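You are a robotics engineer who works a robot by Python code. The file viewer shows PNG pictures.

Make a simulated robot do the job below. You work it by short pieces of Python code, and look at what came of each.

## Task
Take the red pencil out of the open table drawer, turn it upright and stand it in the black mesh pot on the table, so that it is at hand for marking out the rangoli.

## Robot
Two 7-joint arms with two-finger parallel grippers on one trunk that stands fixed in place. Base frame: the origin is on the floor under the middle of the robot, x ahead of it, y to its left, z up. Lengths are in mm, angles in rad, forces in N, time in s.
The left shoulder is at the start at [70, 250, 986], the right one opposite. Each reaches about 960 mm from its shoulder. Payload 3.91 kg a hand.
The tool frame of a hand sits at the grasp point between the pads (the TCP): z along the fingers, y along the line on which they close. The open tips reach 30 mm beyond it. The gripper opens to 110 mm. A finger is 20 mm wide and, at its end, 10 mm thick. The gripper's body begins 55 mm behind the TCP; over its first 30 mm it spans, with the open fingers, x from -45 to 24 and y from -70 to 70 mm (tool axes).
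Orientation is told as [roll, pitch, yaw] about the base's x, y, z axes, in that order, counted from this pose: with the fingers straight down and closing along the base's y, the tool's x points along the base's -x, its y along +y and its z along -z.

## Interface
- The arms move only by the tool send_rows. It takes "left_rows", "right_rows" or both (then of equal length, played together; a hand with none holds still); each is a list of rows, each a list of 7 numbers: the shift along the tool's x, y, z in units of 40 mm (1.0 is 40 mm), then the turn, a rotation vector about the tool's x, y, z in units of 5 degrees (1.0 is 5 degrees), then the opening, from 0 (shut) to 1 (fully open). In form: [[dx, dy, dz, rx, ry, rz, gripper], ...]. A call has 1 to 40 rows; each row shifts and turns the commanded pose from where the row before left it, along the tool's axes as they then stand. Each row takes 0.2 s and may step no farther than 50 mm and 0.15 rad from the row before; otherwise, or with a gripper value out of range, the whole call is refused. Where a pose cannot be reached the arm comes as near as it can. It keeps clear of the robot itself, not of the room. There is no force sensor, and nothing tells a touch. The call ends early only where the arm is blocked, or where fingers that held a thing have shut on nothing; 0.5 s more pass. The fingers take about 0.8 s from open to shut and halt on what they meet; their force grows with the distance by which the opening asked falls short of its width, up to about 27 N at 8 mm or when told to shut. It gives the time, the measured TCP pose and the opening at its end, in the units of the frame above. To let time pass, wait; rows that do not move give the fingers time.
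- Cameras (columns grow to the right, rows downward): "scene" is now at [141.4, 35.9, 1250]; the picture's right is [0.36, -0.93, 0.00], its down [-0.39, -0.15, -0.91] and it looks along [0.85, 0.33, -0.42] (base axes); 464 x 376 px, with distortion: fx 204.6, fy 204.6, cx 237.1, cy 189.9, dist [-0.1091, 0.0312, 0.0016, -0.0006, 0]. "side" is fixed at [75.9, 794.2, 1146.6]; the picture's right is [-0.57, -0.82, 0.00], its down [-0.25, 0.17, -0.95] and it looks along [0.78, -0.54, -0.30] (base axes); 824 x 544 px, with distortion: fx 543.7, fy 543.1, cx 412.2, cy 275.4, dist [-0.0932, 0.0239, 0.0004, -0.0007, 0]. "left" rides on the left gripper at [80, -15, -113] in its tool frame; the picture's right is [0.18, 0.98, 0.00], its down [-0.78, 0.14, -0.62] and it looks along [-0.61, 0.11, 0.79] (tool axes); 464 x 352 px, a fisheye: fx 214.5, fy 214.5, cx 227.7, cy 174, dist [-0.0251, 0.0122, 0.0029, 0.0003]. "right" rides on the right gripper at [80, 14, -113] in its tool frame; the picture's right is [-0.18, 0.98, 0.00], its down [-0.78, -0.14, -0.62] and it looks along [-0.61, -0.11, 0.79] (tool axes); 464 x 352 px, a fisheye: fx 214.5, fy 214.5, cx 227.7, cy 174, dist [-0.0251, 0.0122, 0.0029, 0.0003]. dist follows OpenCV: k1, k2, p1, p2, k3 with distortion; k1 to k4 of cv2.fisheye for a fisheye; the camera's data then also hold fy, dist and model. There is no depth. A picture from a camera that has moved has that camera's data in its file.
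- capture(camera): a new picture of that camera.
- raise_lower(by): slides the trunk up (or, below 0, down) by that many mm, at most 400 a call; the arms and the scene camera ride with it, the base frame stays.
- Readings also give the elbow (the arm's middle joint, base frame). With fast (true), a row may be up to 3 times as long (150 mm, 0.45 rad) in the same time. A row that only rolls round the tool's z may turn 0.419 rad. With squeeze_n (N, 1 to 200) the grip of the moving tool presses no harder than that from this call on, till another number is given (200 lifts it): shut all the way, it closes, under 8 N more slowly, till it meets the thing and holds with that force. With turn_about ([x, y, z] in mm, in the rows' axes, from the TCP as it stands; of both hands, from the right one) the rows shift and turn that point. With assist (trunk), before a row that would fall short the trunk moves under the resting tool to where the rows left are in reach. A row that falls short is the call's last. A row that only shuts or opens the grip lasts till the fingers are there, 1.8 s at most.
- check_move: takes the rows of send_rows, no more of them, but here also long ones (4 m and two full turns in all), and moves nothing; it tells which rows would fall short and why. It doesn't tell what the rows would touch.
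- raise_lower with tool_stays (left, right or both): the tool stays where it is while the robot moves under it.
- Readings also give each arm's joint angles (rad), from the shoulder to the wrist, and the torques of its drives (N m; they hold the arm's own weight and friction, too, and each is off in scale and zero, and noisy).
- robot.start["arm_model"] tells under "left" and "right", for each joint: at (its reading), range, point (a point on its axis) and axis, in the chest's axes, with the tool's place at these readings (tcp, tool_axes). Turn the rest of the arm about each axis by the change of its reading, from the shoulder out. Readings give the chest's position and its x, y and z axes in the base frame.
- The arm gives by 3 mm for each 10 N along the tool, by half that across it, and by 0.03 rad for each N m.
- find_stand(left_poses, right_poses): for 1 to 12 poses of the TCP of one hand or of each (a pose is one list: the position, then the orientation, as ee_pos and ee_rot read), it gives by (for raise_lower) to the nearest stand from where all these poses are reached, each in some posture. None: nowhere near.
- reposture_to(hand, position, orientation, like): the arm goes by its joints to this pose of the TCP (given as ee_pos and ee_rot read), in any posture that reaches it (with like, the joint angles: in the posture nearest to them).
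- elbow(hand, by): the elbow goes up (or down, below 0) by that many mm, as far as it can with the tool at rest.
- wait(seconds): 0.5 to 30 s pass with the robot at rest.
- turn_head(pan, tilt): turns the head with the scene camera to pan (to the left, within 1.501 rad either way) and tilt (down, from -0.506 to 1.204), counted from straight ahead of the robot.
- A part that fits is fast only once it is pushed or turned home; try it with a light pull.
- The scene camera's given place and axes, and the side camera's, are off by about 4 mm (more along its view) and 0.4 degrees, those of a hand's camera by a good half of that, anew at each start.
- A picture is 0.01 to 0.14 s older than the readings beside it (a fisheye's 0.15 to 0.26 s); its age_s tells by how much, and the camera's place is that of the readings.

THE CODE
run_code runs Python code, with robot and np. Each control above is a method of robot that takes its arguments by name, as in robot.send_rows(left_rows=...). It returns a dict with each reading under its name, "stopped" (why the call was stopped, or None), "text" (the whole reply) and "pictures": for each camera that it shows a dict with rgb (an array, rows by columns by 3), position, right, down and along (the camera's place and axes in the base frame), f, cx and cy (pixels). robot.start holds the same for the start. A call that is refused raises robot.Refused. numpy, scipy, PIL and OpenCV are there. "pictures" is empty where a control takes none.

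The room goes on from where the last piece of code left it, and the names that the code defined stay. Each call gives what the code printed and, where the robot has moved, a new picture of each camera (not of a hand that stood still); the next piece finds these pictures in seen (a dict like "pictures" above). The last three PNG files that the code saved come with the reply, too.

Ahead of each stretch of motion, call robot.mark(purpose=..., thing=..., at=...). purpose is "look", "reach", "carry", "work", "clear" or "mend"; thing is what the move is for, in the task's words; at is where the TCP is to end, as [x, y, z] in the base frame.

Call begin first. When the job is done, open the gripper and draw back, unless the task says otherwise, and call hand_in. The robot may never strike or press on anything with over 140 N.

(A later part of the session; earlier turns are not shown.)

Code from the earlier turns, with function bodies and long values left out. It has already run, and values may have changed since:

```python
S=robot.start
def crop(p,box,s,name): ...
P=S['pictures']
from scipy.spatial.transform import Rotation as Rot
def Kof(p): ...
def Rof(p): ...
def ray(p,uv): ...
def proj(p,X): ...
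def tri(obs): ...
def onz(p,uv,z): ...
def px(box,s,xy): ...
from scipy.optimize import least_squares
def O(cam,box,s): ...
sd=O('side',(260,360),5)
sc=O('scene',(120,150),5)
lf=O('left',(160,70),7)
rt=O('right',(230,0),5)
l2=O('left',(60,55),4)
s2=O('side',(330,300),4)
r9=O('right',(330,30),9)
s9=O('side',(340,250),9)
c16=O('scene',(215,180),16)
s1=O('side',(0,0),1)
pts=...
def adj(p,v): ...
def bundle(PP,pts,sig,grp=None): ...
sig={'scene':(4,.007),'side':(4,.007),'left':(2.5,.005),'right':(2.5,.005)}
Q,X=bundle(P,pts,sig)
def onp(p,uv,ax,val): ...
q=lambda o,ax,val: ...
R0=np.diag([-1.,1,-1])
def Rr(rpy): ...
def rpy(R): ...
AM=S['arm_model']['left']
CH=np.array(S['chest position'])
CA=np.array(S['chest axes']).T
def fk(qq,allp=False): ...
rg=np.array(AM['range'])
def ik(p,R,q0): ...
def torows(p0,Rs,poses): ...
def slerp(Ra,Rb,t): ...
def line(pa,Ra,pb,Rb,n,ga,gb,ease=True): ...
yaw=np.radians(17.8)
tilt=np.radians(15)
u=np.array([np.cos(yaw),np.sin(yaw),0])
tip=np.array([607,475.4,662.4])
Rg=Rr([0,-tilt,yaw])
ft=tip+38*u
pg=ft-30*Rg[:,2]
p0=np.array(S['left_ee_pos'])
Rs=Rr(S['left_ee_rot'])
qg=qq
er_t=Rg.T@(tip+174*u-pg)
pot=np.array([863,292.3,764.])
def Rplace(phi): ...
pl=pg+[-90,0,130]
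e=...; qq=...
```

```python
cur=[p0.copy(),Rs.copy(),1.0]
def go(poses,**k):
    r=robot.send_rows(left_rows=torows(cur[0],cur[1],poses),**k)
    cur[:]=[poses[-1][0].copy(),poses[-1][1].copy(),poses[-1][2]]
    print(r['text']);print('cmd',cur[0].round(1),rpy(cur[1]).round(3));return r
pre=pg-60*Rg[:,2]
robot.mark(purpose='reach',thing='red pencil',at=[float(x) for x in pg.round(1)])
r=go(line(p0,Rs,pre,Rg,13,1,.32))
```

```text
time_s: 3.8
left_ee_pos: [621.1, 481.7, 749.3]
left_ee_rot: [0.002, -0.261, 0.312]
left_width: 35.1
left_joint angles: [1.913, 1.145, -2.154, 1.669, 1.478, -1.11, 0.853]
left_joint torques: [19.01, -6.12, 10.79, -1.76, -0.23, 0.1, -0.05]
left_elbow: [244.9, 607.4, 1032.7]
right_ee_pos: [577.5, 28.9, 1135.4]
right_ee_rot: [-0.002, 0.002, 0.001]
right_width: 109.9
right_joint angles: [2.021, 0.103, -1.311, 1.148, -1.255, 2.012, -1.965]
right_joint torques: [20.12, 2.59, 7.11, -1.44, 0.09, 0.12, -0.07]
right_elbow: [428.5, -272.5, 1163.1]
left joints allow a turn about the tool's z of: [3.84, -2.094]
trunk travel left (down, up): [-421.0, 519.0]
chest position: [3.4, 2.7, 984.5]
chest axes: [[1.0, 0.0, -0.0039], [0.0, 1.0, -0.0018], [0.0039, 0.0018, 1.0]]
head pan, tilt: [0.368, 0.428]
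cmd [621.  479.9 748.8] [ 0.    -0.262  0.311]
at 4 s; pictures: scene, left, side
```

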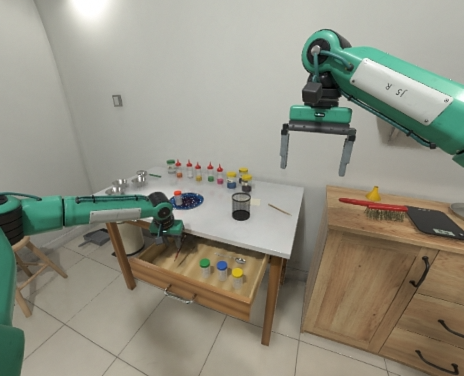

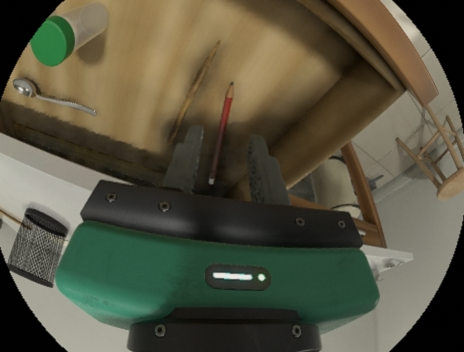

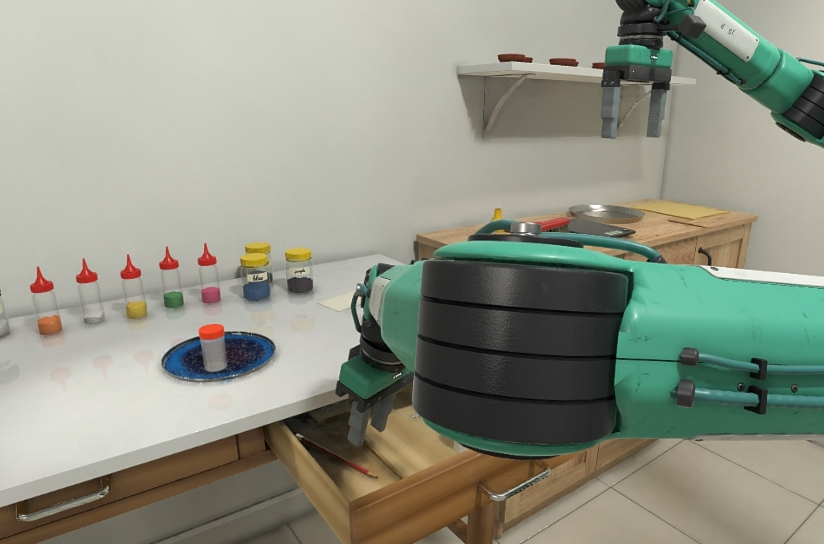

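```python
P1=dict(seen);r1=r
print({a:b for a,b in P1['left'].items() if a!='rgb'})
crop(P1['left'],(150,30,310,210),6,'a.png')
crop(P1['side'],(285,370,415,490),9,'b.png')
crop(P1['left'],(0,0,140,300),4,'c.png')
pt1=np.array(r['left_ee_pos']);Rt1=Rr(r['left_ee_rot'])
for y in(-17.5,17.5,-27.5,27.5):
  for x in (-10,10):
    W=pt1+Rt1@[x,y,30]
    print(x,y,W.round(1),((proj(P1['left'],W)[0]-(150,30)+.5)*6-.5).round(),((proj(Q['side'],W)[0]-(285,370)+.5)*9-.5).round())
```

```text
{'position': array([523.8, 434.3, 837.5]), 'right': array([-0.4646,  0.8845, -0.0434]), 'down': array([0.5201, 0.3122, 0.7951]), 'along': array([ 0.7168,  0.3467, -0.6051]), 'f': 214.5, 'cx': 227.7, 'cy': 174.0, 'fy': 214.5, 'dist': array([-0.0251,  0.0122,  0.0029,  0.0003]), 'model': 'fisheye', 'age_s': 0.195}
-10 -17.5 [643.  470.4 722.9] [328. 730.] [732. 507.]
10 -17.5 [624.6 464.5 717.7] [347. 595.] [828. 580.]
-10 17.5 [632.3 503.8 722.9] [588. 769.] [575. 609.]
10 17.5 [613.9 497.8 717.8] [624. 639.] [672. 686.]
-10 -27.5 [646.1 460.9 722.8] [253. 720.] [775. 479.]
10 -27.5 [627.7 455.  717.7] [267. 584.] [870. 550.]
-10 27.5 [629.2 513.3 722.9] [660. 781.] [528. 640.]
10 27.5 [610.8 507.3 717.8] [700. 653.] [626. 718.]
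at 4 s; pictures: a.png, b.png, c.png
```

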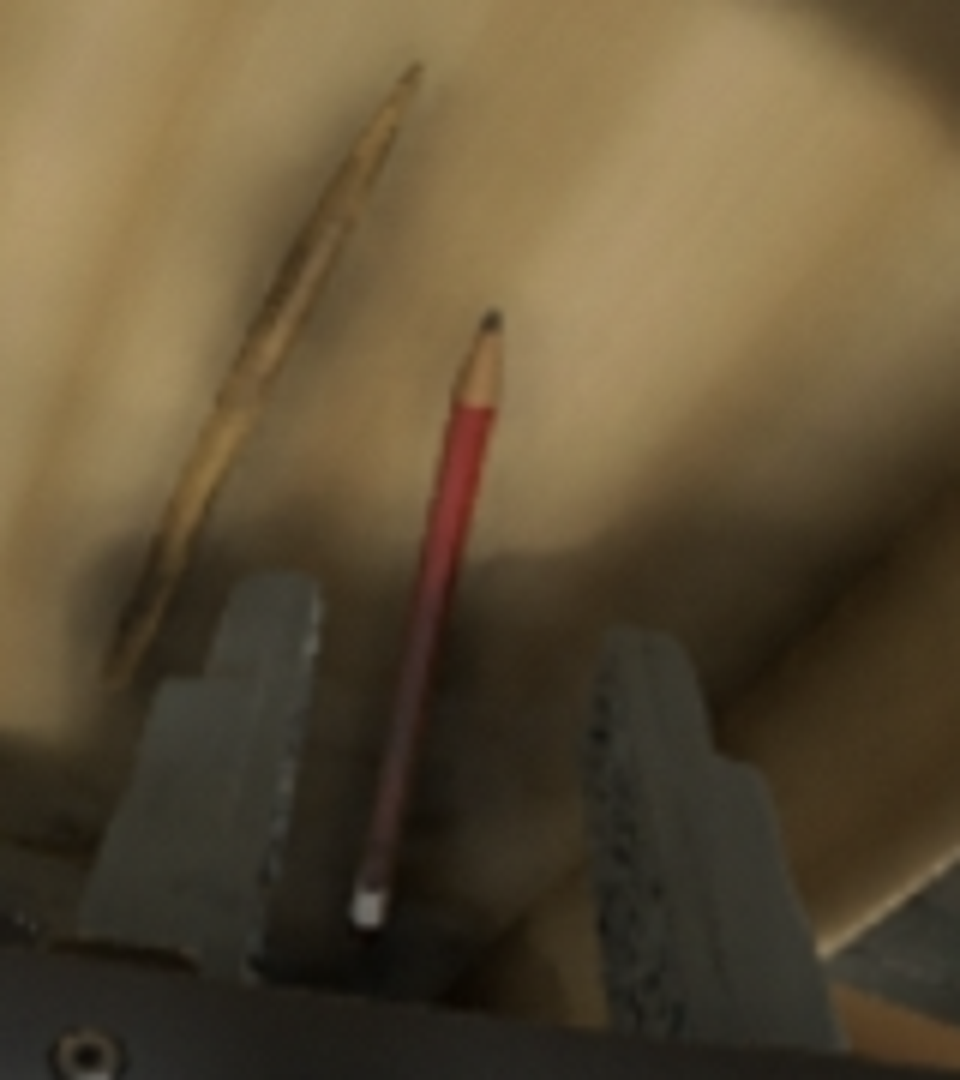

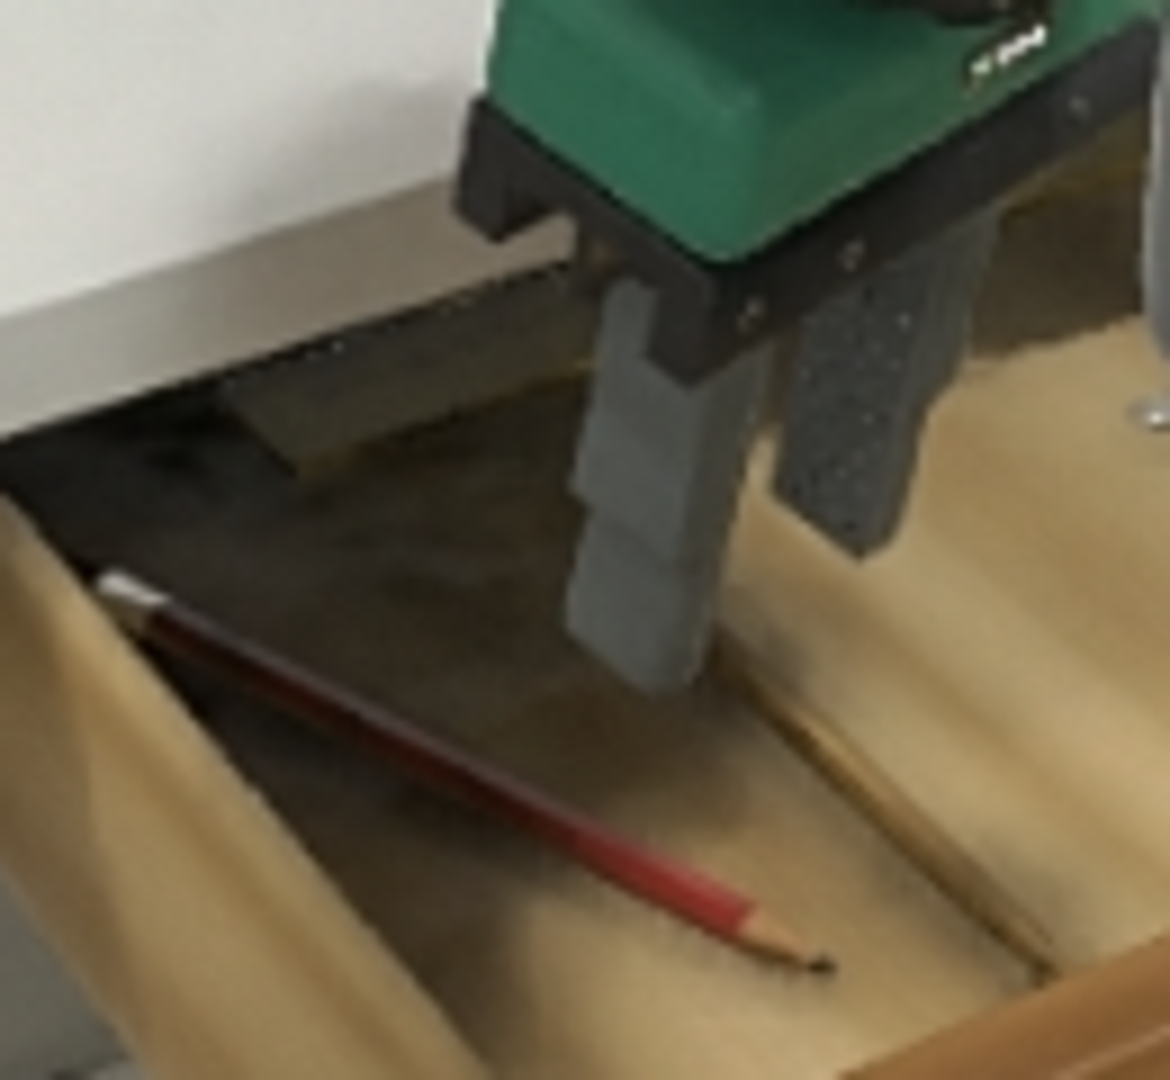

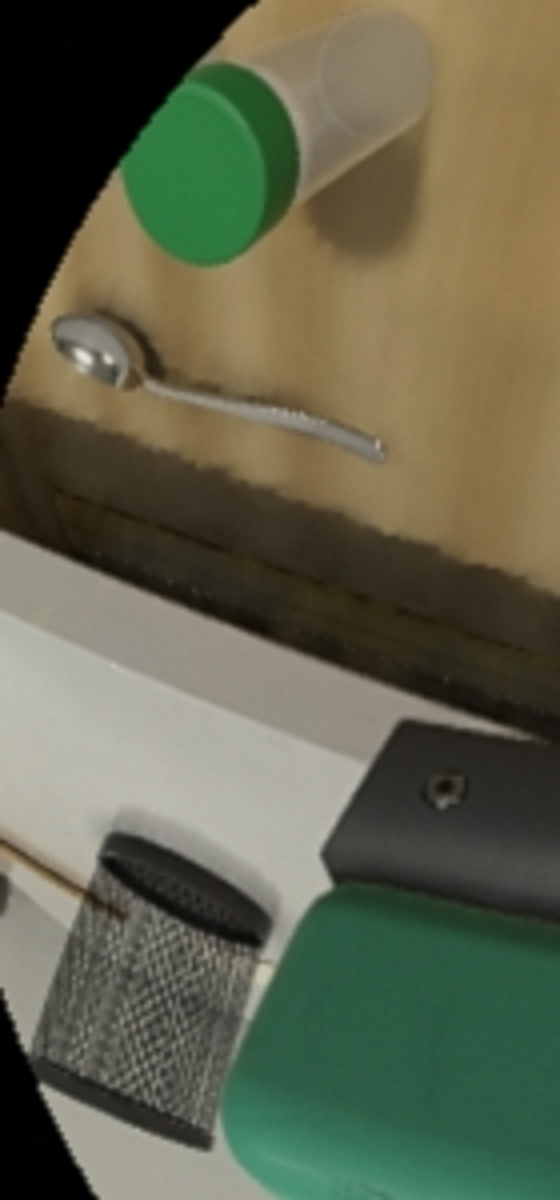

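```python
crop(P1['side'],(585,70,685,150),11,'a.png')
crop(P['left'],(110,105,330,195),6,'b.png')
crop(P['right'],(125,105,345,195),6,'c.png')
pR=np.array(r1['right_ee_pos']);RR=Rr(r1['right_ee_rot'])
f2=lambda p,W,b,s:((proj(p,W)[0]-b+.5)*s-.5).round()
for y in(-55,55,-65,65):
  for x in (-10,10):
    W=pR+RR@[x,y,30];W0=np.array(S['right_ee_pos'])+Rr(S['right_ee_rot'])@[x,y,30]
    print(x,y,f2(Q['side'],W,(585,70),11),f2(P['left'],p0+Rs@[x,y,30],(110,105),6),f2(P['right'],W0,(125,105),6),f2(Q['scene'],W0,(265,50),7),f2(Q['scene'],p0+Rs@[x,y,30],(35,90),7))
```

```text
-10 -55 [658. 737.] [280. 237.] [255. 370.] [523. 863.] [686. 718.]
10 -55 [780. 745.] [282. 101.] [206. 250.] [528. 885.] [639. 743.]
-10 55 [205. 749.] [1077.  357.] [1053.  250.] [162. 817.] [469. 671.]
10 55 [330. 757.] [1126.  237.] [1052.  114.] [153. 836.] [420. 692.]
-10 -65 [695. 736.] [210. 228.] [192. 381.] [557. 868.] [708. 723.]
10 -65 [817. 744.] [207.  93.] [141. 263.] [564. 890.] [661. 748.]
-10 65 [160. 750.] [1140.  368.] [1123.  240.] [131. 813.] [451. 667.]
10 65 [285. 758.] [1191.  250.] [1126.  106.] [120. 832.] [402. 688.]
at 4 s; pictures: a.png, b.png, c.png
```

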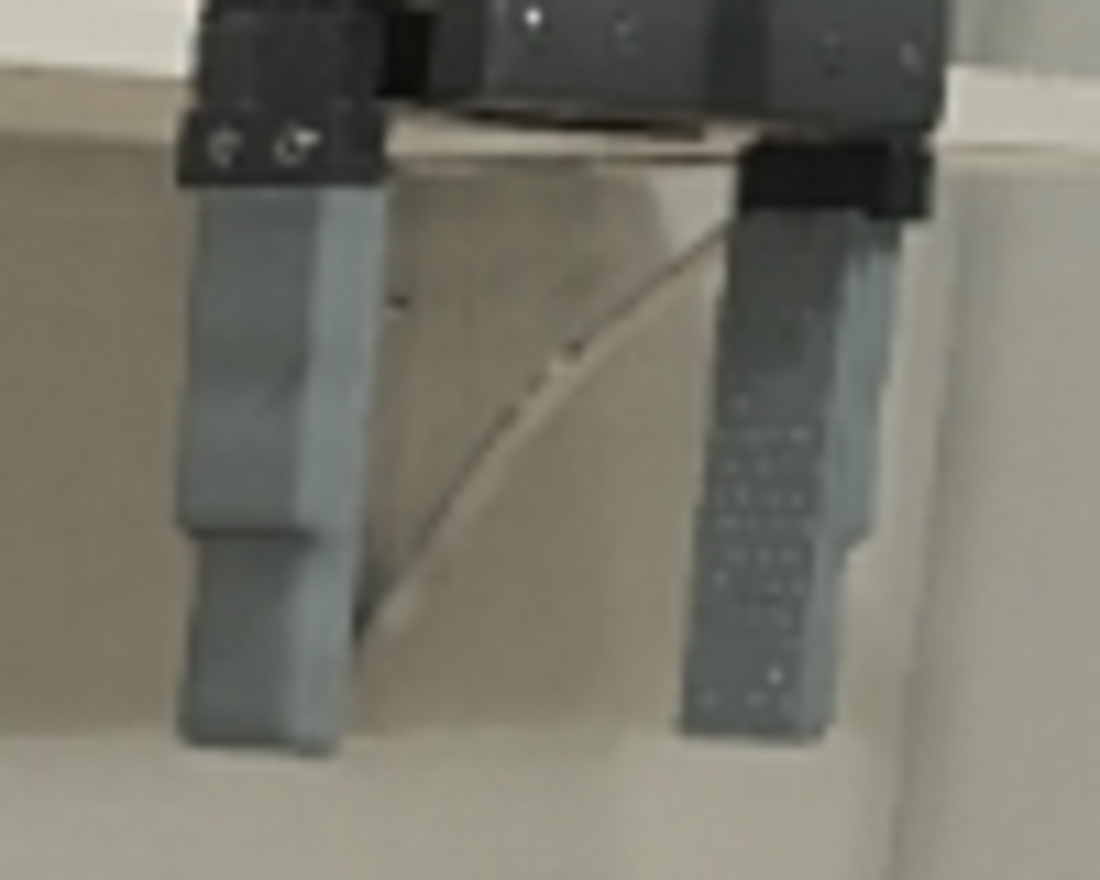

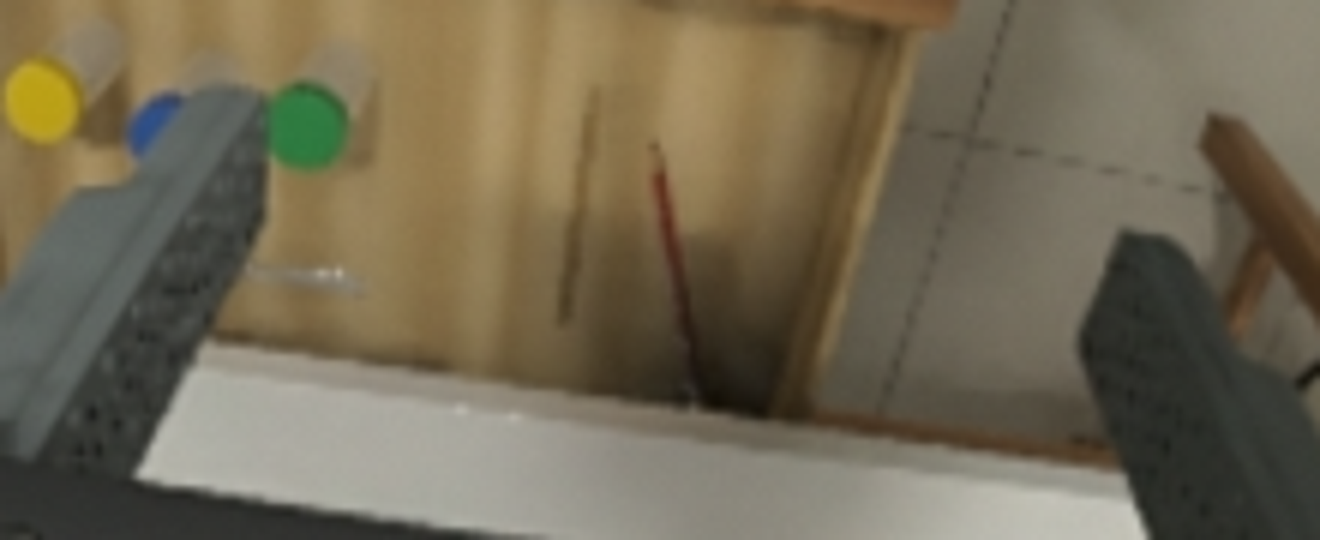

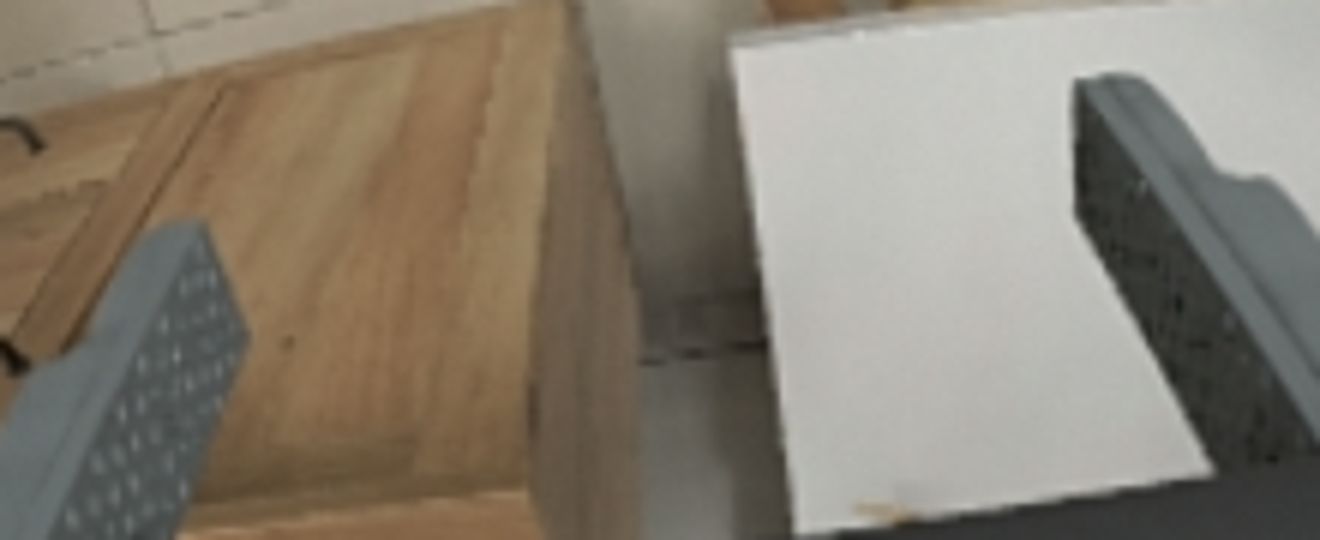

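```python
views={'scene':('scene',P['scene']),'side':('side',P['side']),'left':('left',P['left']),'right':('right',P['right']),'left1':('left',P1['left'])}
def adjc(p,v):
    q=dict(p);R=Rof(p);R2=R@Rot.from_rotvec(v[3:]).as_matrix()
    q['position']=p['position']+R@v[:3];q['right'],q['down'],q['along']=R2.T;return q
la=O('left1',(150,30),6);lb=O('left1',(0,0),4);sb=O('side',(285,370),9);sr=O('side',(585,70),11);l6=O('left',(110,105),6);r6=O('right',(125,105),6);c7r=O('scene',(265,50),7);c7l=O('scene',(35,90),7)
pts2={k:list(v) for k,v in pts.items()}
pts2['tip']=[sb(836,968),sc(272,556),lf(412,410),r9(400,308),la(494,310)]
pts2['red']=[sb(742,922),la(473,405),lf(418,447)]
pts2['ferrule']=[sb(128,597),sc(324,430),la(368,906)]
pts2['stickend'].append(la(116,680));pts2['sticktip']=[lf(346,342),r9(338,215),la(419,62)]
pts2['spoon']=[sd(754,283),lb(386,455)]
pts2['pottop'].append(lb(123,1103))
hands={'L0':(p0,Rs),'L1':(pt1,Rt1),'R0':(np.array(S['right_ee_pos']),Rr(S['right_ee_rot'])),'R1':(pR,RR)}
known=[('L1',(-1,-17.5),sb(773,492)),('L1',(1,-17.5),sb(861,563)),('L1',(-1,26.5),sb(563,630)),('L1',(1,26.5),sb(652,699)),('L1',(1,17.5),sb(696,679)),
('L1',(1,-17.5),la(323,580)),('L1',(1,17.5),la(609,625)),
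('L0',(-1,-55),l6(267,217)),('L0',(1,-55),l6(267,92)),('L0',(-1,55),l6(1077,342)),('L0',(1,55),l6(1122,230)),
('R0',(-1,-55),r6(251,335)),('R0',(1,-55),r6(205,219)),('R0',(-1,55),r6(1076,215)),('R0',(1,55),r6(1075,79)),
('R1',(-1,-55),sr(678,737)),('R1',(1,-64),sr(828,742)),('R1',(-1,64),sr(180,747)),('R1',(1,55),sr(338,756)),
('R0',(1,-60),c7r(535,886)),('R0',(1,60),c7r(128,832)),('L0',(1,-60),c7l(648,744)),('L0',(1,60),c7l(412,690))]
def bundle2(views,pts,known,hands):
    cams=['scene','side','left','right'];names=list(pts);hn=list(hands)
    X0=[tri([(views[c][1],uv) for c,uv in pts[n]])[0] for n in names]
    b=24+1+3*len(hn)
    def un(v):
        M={c:v[6*i:6*i+6] for i,c in enumerate(cams)}
        return M,{k:adjc(p,M[c]) for k,(c,p) in views.items()}
    def kn(v,Qq,h,xy,o):
        i=hn.index(h);d=v[25+3*i:28+3*i] if views[o[0]][0] in('side','scene') else 0
        return proj(Qq[o[0]],hands[h][0]+d+hands[h][1]@[xy[0]*v[24],xy[1],30])[0]-o[1]
    def f(v):
        M,Qq=un(v);r=[]
        for c in cams: r+=list(M[c][:3]/sig[c][0]/np.array([1,1,1.5]))+list(M[c][3:]/sig[c][1])
        r+=list(v[25:b]/0.6)
        for j,n in enumerate(names):
            for c,uv in pts[n]: r+=list((proj(Qq[c],v[b+3*j:b+3*j+3])[0]-uv)/0.4)
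        for h,xy,o in known: r+=list(kn(v,Qq,h,xy,o)/0.5)
        return np.array(r)
    s=least_squares(f,np.r_[np.zeros(24),9.5,np.zeros(3*len(hn)),np.ravel(X0)],loss='soft_l1',f_scale=2,x_scale='jac')
    v=s.x;M,Qq=un(v);sdv=np.sqrt(np.diag(np.linalg.inv(s.jac.T@s.jac)))
    for c in cams:print(c,M[c][:3].round(1),np.degrees(M[c][3:]).round(2))
    print('halfw',v[24],v[25:b].round(1));Xo={}
    for j,n in enumerate(names):
        Xo[n]=v[b+3*j:b+3*j+3];print(n,Xo[n].round(1),sdv[b+3*j:b+3*j+3].round(1),[tuple((proj(Qq[c],Xo[n])[0]-uv).round(1).tolist()) for c,uv in pts[n]])
    print([(h,o[0],kn(v,Qq,h,xy,o).round(1).tolist()) for h,xy,o in known])
    return M,Qq,Xo
M,Q2,X2=bundle2(views,pts2,known,hands)
```

```text
scene [ 1.8  2.5 -4.8] [-0.21  0.31 -0.2 ]
side [ 3.9  0.1 -4.9] [ 0.12 -0.02 -0.08]
left [0.6 1.  1.7] [-0.25  0.28 -0.01]
right [-2.1  3.2  5.4] [-0.21  0.25  0.07]
halfw 9.383114958910696 [ 0.  -0.  -0.1 -0.2 -0.  -0.   0.  -0.   0.1  0.2  0.2 -0.4]
tip [611.5 477.6 657.4] [0.7 0.4 1.1] [(-0.1, -0.1), (0.1, -0.0), (0.2, -0.3), (0.1, 0.0), (-0.1, -0.1)]
ferrule [765.3 527.6 657.6] [1.6 0.7 1.2] [(-0.0, -0.3), (0.7, 0.1), (0.3, -0.2)]
stickend [720.8 449.6 656.8] [1.2 0.5 1.2] [(-0.1, -0.3), (0.2, 0.1), (0.3, 0.2), (0.2, 0.0), (-0.0, -0.4)]
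sticktip [579.5 448.5 659.9] [1.1 0.5 3. ] [(0.7, -2.4), (0.4, 0.2), (-0.3, 0.1)]
panelTLn [491.8 574.5 734.5] [0.9 0.7 1.1] [(0.0, -0.1), (-0.2, 0.1), (0.2, 0.1), (-0.4, -0.0)]
panelTLf [506.4 575.4 735.2] [1.  0.7 1.2] [(-0.0, -0.0), (0.1, 0.4), (-0.2, -0.5)]
panelTRn [493.7 127.7 730.6] [1.  0.8 1.7] [(0.1, 0.2), (-0.1, 0.0), (0.2, 0.1)]
green [600.  329.7 718.2] [1.  0.7 1.1] [(0.1, 0.3), (-0.2, -0.1), (-0.6, 0.5), (0.3, 0.0)]
blue [612.9 267.3 718. ] [1.  0.8 1. ] [(0.1, 0.1), (0.2, -0.1), (0.2, 0.1)]
yellow [600.3 206.  718.8] [0.9 0.7 1. ] [(0.0, 0.2), (-0.1, 0.1), (-0.3, 0.3), (0.1, -0.0)]
tableNR [701.3  51.6 755.9] [1.6 0.9 2. ] [(-0.1, -0.1), (-0.1, -0.5), (0.0, 0.3)]
redlid [861.5 617.3 824.4] [1.8 0.9 1.1] [(0.0, 0.0), (-0.3, -0.0), (-0.1, 0.1)]
pottop [874.  292.4 854.3] [2.1 1.1 0.8] [(-0.4, 0.5), (0.2, -0.1), (-0.5, 0.2)]
potbot [872.5 293.3 760.9] [2.5 1.4 1.5] [(0.0, 0.0), (0.0, -0.1)]
stick2tip [951.3  81.  763.3] [2.2 1.3 1.6] [(-0.2, -0.2), (-0.2, 0.0), (-0.4, -0.3)]
tableFR [1304.2   51.5  757.8] [6.  3.  2.8] [(-0.0, -0.1), (0.0, 0.2)]
paper [1057.9  256.1  762.1] [3.7 1.8 1.9] [(0.0, 0.0), (0.0, -0.1)]
red [629.4 483.4 656.9] [0.9 0.4 1.2] [(0.2, 0.1), (-0.0, 0.0), (0.3, 0.3)]
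spoon [719.5 347.6 652.9] [3.6 1.9 3.2] [(0.2, 0.2), (0.0, 0.2)]
[('L1', 'side', [-1.0, 0.7]), ('L1', 'side', [-0.8, 0.3]), ('L1', 'side', [0.4, -0.3]), ('L1', 'side', [0.6, 0.1]), ('L1', 'side', [0.3, -0.9]), ('L1', 'left1', [1.9, 0.6]), ('L1', 'left1', [0.7, 0.5]), ('L0', 'left', [-0.2, 0.3]), ('L0', 'left', [-0.0, -0.5]), ('L0', 'left', [-1.0, -0.2]), ('L0', 'left', [-0.8, -0.7]), ('R0', 'right', [0.1, 0.4]), ('R0', 'right', [-0.1, 0.1]), ('R0', 'right', [-0.2, -0.6]), ('R0', 'right', [-0.0, 0.1]), ('R1', 'side', [-0.0, -0.4]), ('R1', 'side', [-0.2, -0.2]), ('R1', 'side', [0.3, 0.2]), ('R1', 'side', [0.2, -0.0]), ('R0', 'scene', [-0.0, -0.0]), ('R0', 'scene', [0.0, 0.1]), ('L0', 'scene', [0.1, 0.0]), ('L0', 'scene', [-0.1, -0.1])]
at 4 s; pictures: none, as the robot has not moved
```

```python
yaw=np.radians(18.0);u=np.array([np.cos(yaw),np.sin(yaw),0]);tip=np.array([611.5,477.6,657.3])
Rg=Rr([0,-tilt,yaw]);floor=653.6
ft=tip+39*u;ft[2]=floor+0.5+9.5*np.sin(tilt)
pg=ft-30*Rg[:,2];print(pg)
robot.mark(purpose='reach',thing='red pencil',at=[float(x) for x in pg.round(1)])
r=go(line(cur[0],cur[1],pg-12*Rg[:,2]+[0,-1,0],Rg,4,.32,.24));r2=r
```

```text
[641.20665795 487.25227828 685.53655572]
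time_s: 5.1
left_ee_pos: [638.1, 486.7, 698.1]
left_ee_rot: [-0.001, -0.264, 0.32]
left_width: 25.9
left_joint angles: [1.794, 1.094, -2.149, 1.581, 1.459, -1.007, 0.857]
left_joint torques: [20.93, -3.99, 10.22, -1.45, -0.22, 0.16, -0.1]
left_elbow: [267.5, 595.0, 1018.3]
right_ee_pos: [577.5, 29.0, 1135.3]
right_ee_rot: [-0.002, 0.002, 0.001]
right_width: 109.9
right_joint angles: [2.021, 0.103, -1.311, 1.15, -1.255, 2.012, -1.965]
right_joint torques: [20.23, 3.04, 7.07, -1.82, 0.03, 0.14, -0.06]
right_elbow: [428.5, -272.5, 1163.1]
left joints allow a turn about the tool's z of: [3.84, -2.094]
trunk travel left (down, up): [-421.0, 519.0]
chest position: [3.1, 2.8, 985.1]
chest axes: [[1.0, 0.0, -0.0041], [0.0, 1.0, -0.0018], [0.0041, 0.0018, 1.0]]
head pan, tilt: [0.368, 0.428]
cmd [638.3 485.3 697.1] [-0.    -0.262  0.314]
at 5 s; pictures: scene, left, side
```

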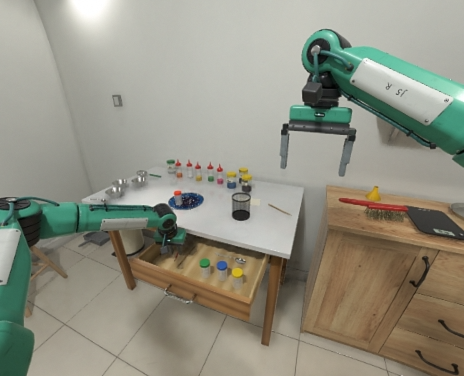

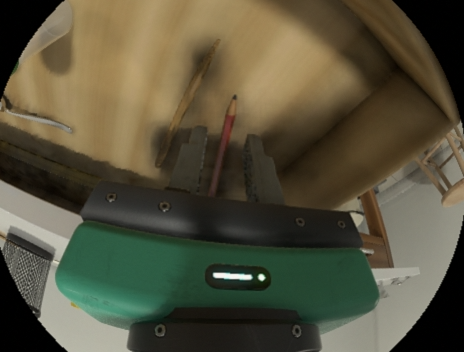

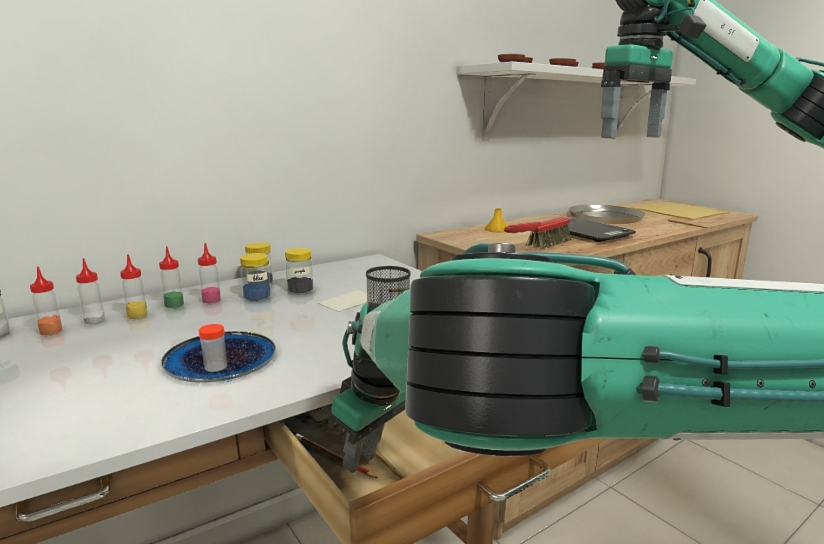

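```python
P2=dict(seen)
crop(P2['left'],(150,40,310,220),6,'a.png')
crop(P2['side'],(285,390,415,500),9,'b.png')
pt2=np.array(r2['left_ee_pos']);Rt2=Rr(r2['left_ee_rot']);w=r2['left_width']/2
L2=adjc(P2['left'],M['left'])
for y in(-w,w,-w-9,w+9):
  for x in (-9.4,9.4):
    W=pt2+Rt2@[x,y,30]
    print(x,y,W.round(1),f2(L2,W,(150,40),6),f2(Q2['side'],W,(285,390),9))
for n in('tip','red','ferrule','sticktip','stickend'):print(n,f2(L2,X2[n],(150,40),6))
```

```text
-9.4 -12.95 [658.2 479.7 671.6] [337. 664.] [671. 564.]
9.4 -12.95 [641.  474.  666.7] [357. 536.] [757. 632.]
-9.4 12.95 [650.1 504.3 671.6] [532. 693.] [559. 643.]
9.4 12.95 [632.9 498.6 666.7] [564. 569.] [646. 714.]
-9.4 -21.95 [661.1 471.2 671.6] [269. 655.] [708. 537.]
9.4 -21.95 [643.8 465.4 666.7] [284. 526.] [794. 604.]
-9.4 21.95 [647.3 512.8 671.6] [599. 704.] [519. 671.]
9.4 21.95 [630.  507.1 666.7] [634. 581.] [606. 743.]
tip [503. 332.]
red [473. 453.]
ferrule [348. 998.]
sticktip [400.  -7.]
stickend [ 38. 760.]
at 5 s; pictures: a.png, b.png
```

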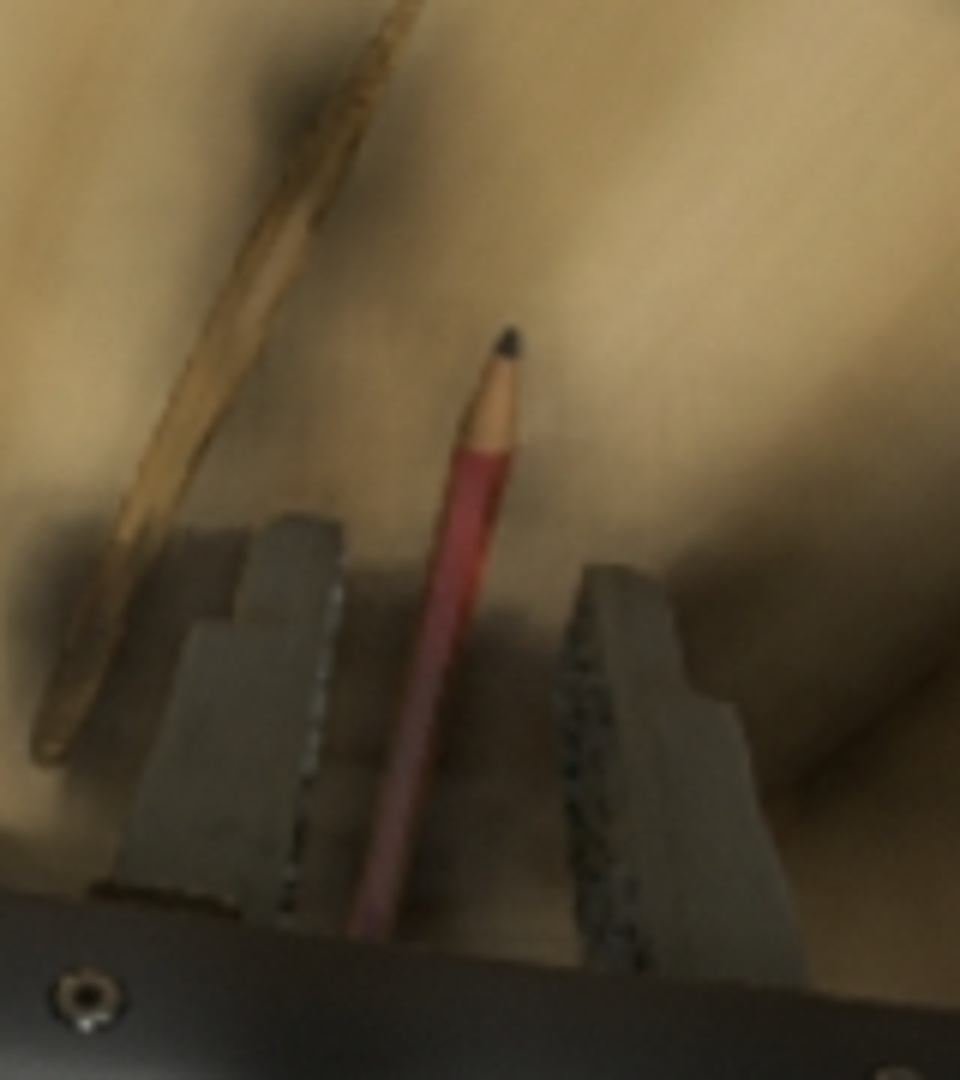

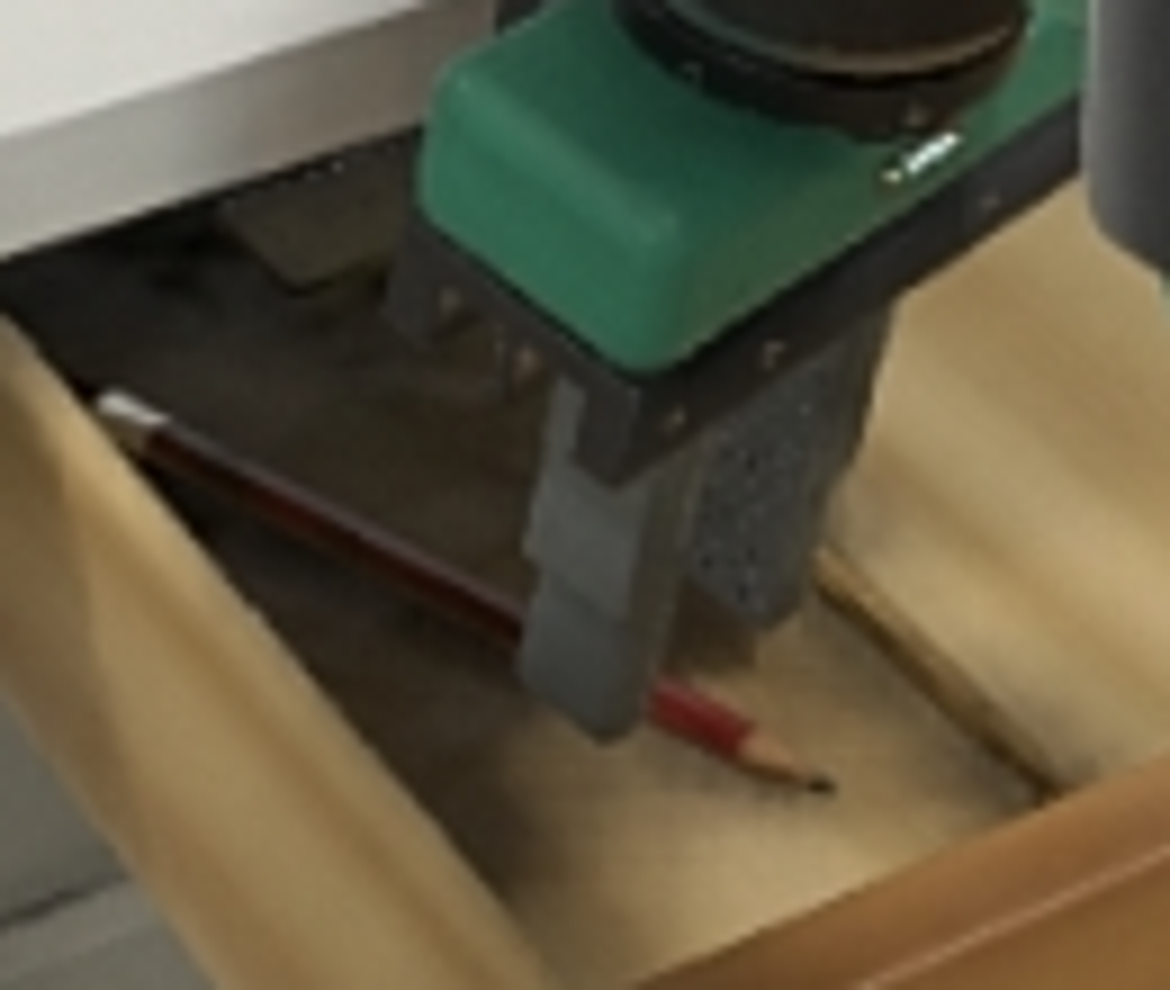

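```python
views['left2']=('left',P2['left']);hands['L2']=(pt2,Rt2)
lc=O('left2',(150,40),6);sb2=O('side',(285,390),9)
pts3={k:list(v) for k,v in pts2.items()}
pts3['tip'].append(lc(513,326));pts3['red'].append(lc(484,448));pts3['stickend'].append(lc(47,755))
known3=[k for k in known if k[2][0]!='left1']+[('L1',(1,0),la(466,602)),('L2',(1,0),lc(465,543)),('L2',(1,-13),sb2(765,636)),('L2',(1,22),sb2(604,745)),('L2',(-1,22),sb2(518,678)),('L2',(1,13),sb2(643,722))]
M,Q3,X3=bundle2(views,pts3,known3,hands)
```

```text
scene [ 1.8  2.3 -5. ] [-0.25  0.31 -0.16]
side [ 4.1 -0.7 -5.1] [ 0.06 -0.03 -0.08]
left [0.  1.4 1.6] [-0.17  0.38  0.04]
right [-2.1  3.3  5.4] [-0.16  0.26  0.07]
halfw 9.42655856777024 [-0.   0.  -0.  -0.2 -0.  -0.2  0.  -0.   0.   0.2  0.2 -0.5 -0.4  0.2
 -0.6]
tip [611.  477.8 657.4] [0.6 0.4 0.9] [(-0.1, 0.0), (0.1, -0.0), (0.1, -0.3), (0.0, -0.0), (0.7, -0.5), (-0.5, 0.4)]
ferrule [765.5 527.6 657.2] [1.5 0.6 1.2] [(-0.0, -0.4), (0.9, 0.0), (0.4, -0.3)]
stickend [720.5 449.9 656.2] [1.2 0.4 1. ] [(-0.2, 0.0), (0.2, 0.1), (0.3, 0.3), (0.1, -0.0), (0.6, -0.8), (-0.7, 0.3)]
sticktip [579.4 448.2 660.6] [1.  0.5 3. ] [(0.4, -2.2), (0.4, 0.3), (-0.2, 0.1)]
panelTLn [491.4 574.7 734.7] [0.8 0.6 1. ] [(0.0, -0.1), (-0.2, 0.1), (0.2, 0.1), (-0.4, -0.0)]
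panelTLf [506.  575.5 735.5] [1.  0.6 1.1] [(-0.0, -0.0), (0.1, 0.4), (-0.2, -0.5)]
panelTRn [493.4 127.9 730.2] [1.  0.8 1.7] [(0.1, 0.2), (-0.1, 0.0), (0.2, 0.1)]
green [599.7 329.9 718.2] [0.9 0.7 1. ] [(0.1, 0.4), (-0.2, -0.1), (-0.6, 0.5), (0.3, -0.0)]
blue [612.5 267.4 717.9] [1.  0.8 1. ] [(0.1, 0.1), (0.2, -0.1), (0.2, 0.1)]
yellow [599.9 206.2 718.7] [0.9 0.7 1. ] [(0.0, 0.2), (-0.1, 0.1), (-0.4, 0.3), (0.1, -0.0)]
tableNR [701.3  51.7 755.1] [1.6 0.9 2. ] [(-0.1, -0.1), (-0.1, -0.4), (0.0, 0.3)]
redlid [861.3 617.5 824.3] [1.7 0.9 1. ] [(0.0, 0.0), (-0.3, -0.0), (-0.1, 0.1)]
pottop [874.1 292.4 853.8] [2.1 1.1 0.8] [(-0.4, 0.6), (0.3, -0.1), (-0.5, 0.3)]
potbot [872.3 293.4 760.5] [2.4 1.4 1.5] [(0.0, 0.1), (0.0, -0.1)]
stick2tip [951.2  81.1 762.8] [2.1 1.2 1.6] [(-0.2, -0.2), (-0.2, -0.0), (-0.4, -0.3)]
tableFR [1304.6   51.5  756.8] [5.9 3.  2.7] [(-0.0, -0.1), (0.0, 0.2)]
paper [1057.9  256.2  761.6] [3.6 1.8 1.9] [(0.0, 0.0), (0.0, -0.1)]
red [628.7 483.7 656.9] [0.8 0.4 1. ] [(0.2, 0.2), (0.8, -0.4), (0.3, 0.3), (-0.6, 0.3)]
spoon [720.6 346.9 651.7] [3.4 1.9 3. ] [(0.2, 0.1), (0.0, 0.2)]
[('L1', 'side', [-1.0, 0.6]), ('L1', 'side', [-0.8, 0.3]), ('L1', 'side', [0.4, -0.3]), ('L1', 'side', [0.6, 0.1]), ('L1', 'side', [0.3, -0.9]), ('L0', 'left', [0.2, 0.2]), ('L0', 'left', [0.4, -0.7]), ('L0', 'left', [-0.7, -0.4]), ('L0', 'left', [-0.5, -0.9]), ('R0', 'right', [0.1, 0.5]), ('R0', 'right', [-0.1, 0.0]), ('R0', 'right', [-0.2, -0.5]), ('R0', 'right', [-0.0, 0.1]), ('R1', 'side', [-0.0, -0.4]), ('R1', 'side', [-0.2, -0.3]), ('R1', 'side', [0.3, 0.2]), ('R1', 'side', [0.2, -0.0]), ('R0', 'scene', [-0.0, -0.1]), ('R0', 'scene', [0.0, 0.1]), ('L0', 'scene', [0.1, 0.0]), ('L0', 'scene', [-0.1, -0.1]), ('L1', 'left1', [2.0, 0.2]), ('L2', 'left2', [-0.2, 1.3]), ('L2',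 'side', [-0.9, -0.1]), ('L2', 'side', [0.2, 0.2]), ('L2', 'side', [0.1, -0.3]), ('L2', 'side', [0.3, -0.5])]
at 5 s; pictures: none, as the robot has not moved
```

```python
pg=cur[0]+13.2*Rg[:,2]
robot.mark(purpose='reach',thing='red pencil',at=[float(x) for x in pg.round(1)])
r=go(line(cur[0],Rg,pg,Rg,3,.24,.24)+[(pg,Rg,.24),(pg,Rg,0.)],squeeze_n=20);r3=r
```

```text
time_s: 7.1
left_ee_pos: [640.5, 488.5, 684.6]
left_ee_rot: [-0.002, -0.262, 0.32]
left_width: 6.5
left_joint angles: [1.765, 1.079, -2.145, 1.553, 1.461, -0.984, 0.85]
left_joint torques: [19.5, -2.95, 9.79, -2.32, -0.21, 0.13, -0.05]
left_elbow: [271.1, 594.0, 1014.8]
right_ee_pos: [577.5, 29.0, 1135.3]
right_ee_rot: [-0.002, 0.002, 0.001]
right_width: 109.9
right_joint angles: [2.021, 0.103, -1.311, 1.148, -1.255, 2.012, -1.965]
right_joint torques: [20.31, 2.8, 6.98, -1.49, 0.03, 0.13, -0.06]
right_elbow: [428.5, -272.5, 1163.1]
left joints allow a turn about the tool's z of: [3.84, -2.094]
trunk travel left (down, up): [-421.0, 519.0]
chest position: [3.0, 2.8, 985.1]
chest axes: [[1.0, 0.0, -0.0039], [0.0, 1.0, -0.0017], [0.0039, 0.0017, 1.0]]
head pan, tilt: [0.368, 0.428]
cmd [641.5 486.3 684.4] [ 0.    -0.262  0.314]
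at 7 s; pictures: scene, left, side
```

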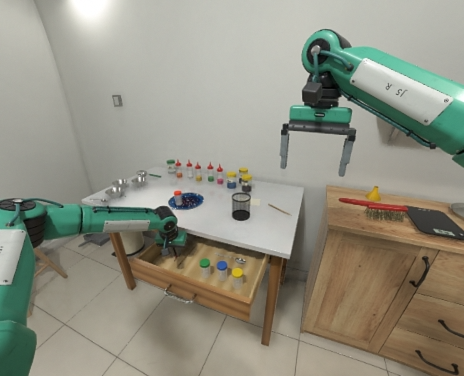

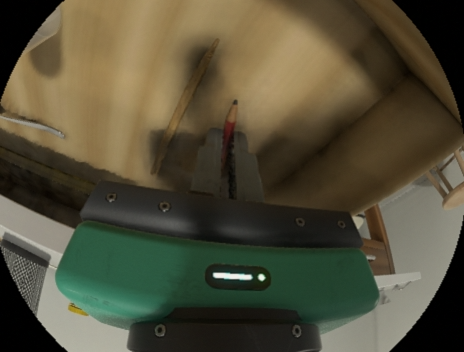

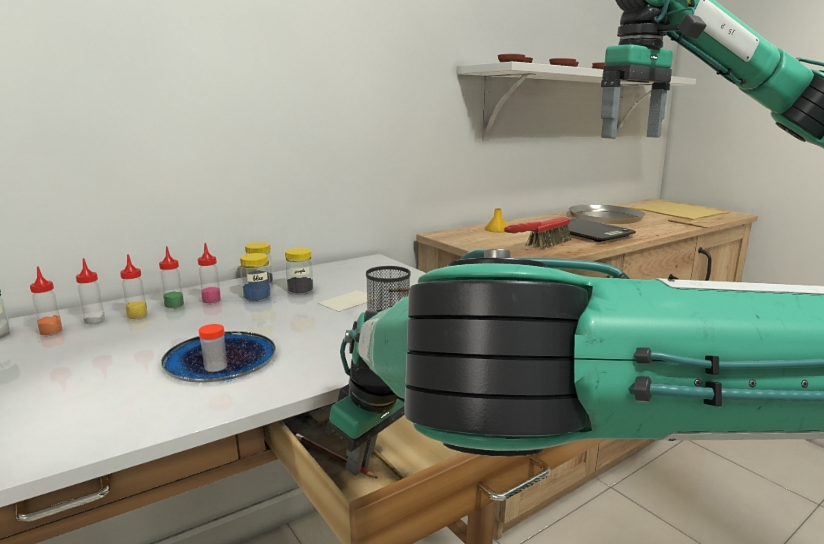

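```python
P3=dict(seen)
crop(P3['left'],(150,40,310,220),6,'a.png')
crop(P3['side'],(285,390,415,500),9,'b.png')
```

```text
at 7 s; pictures: a.png, b.png
```

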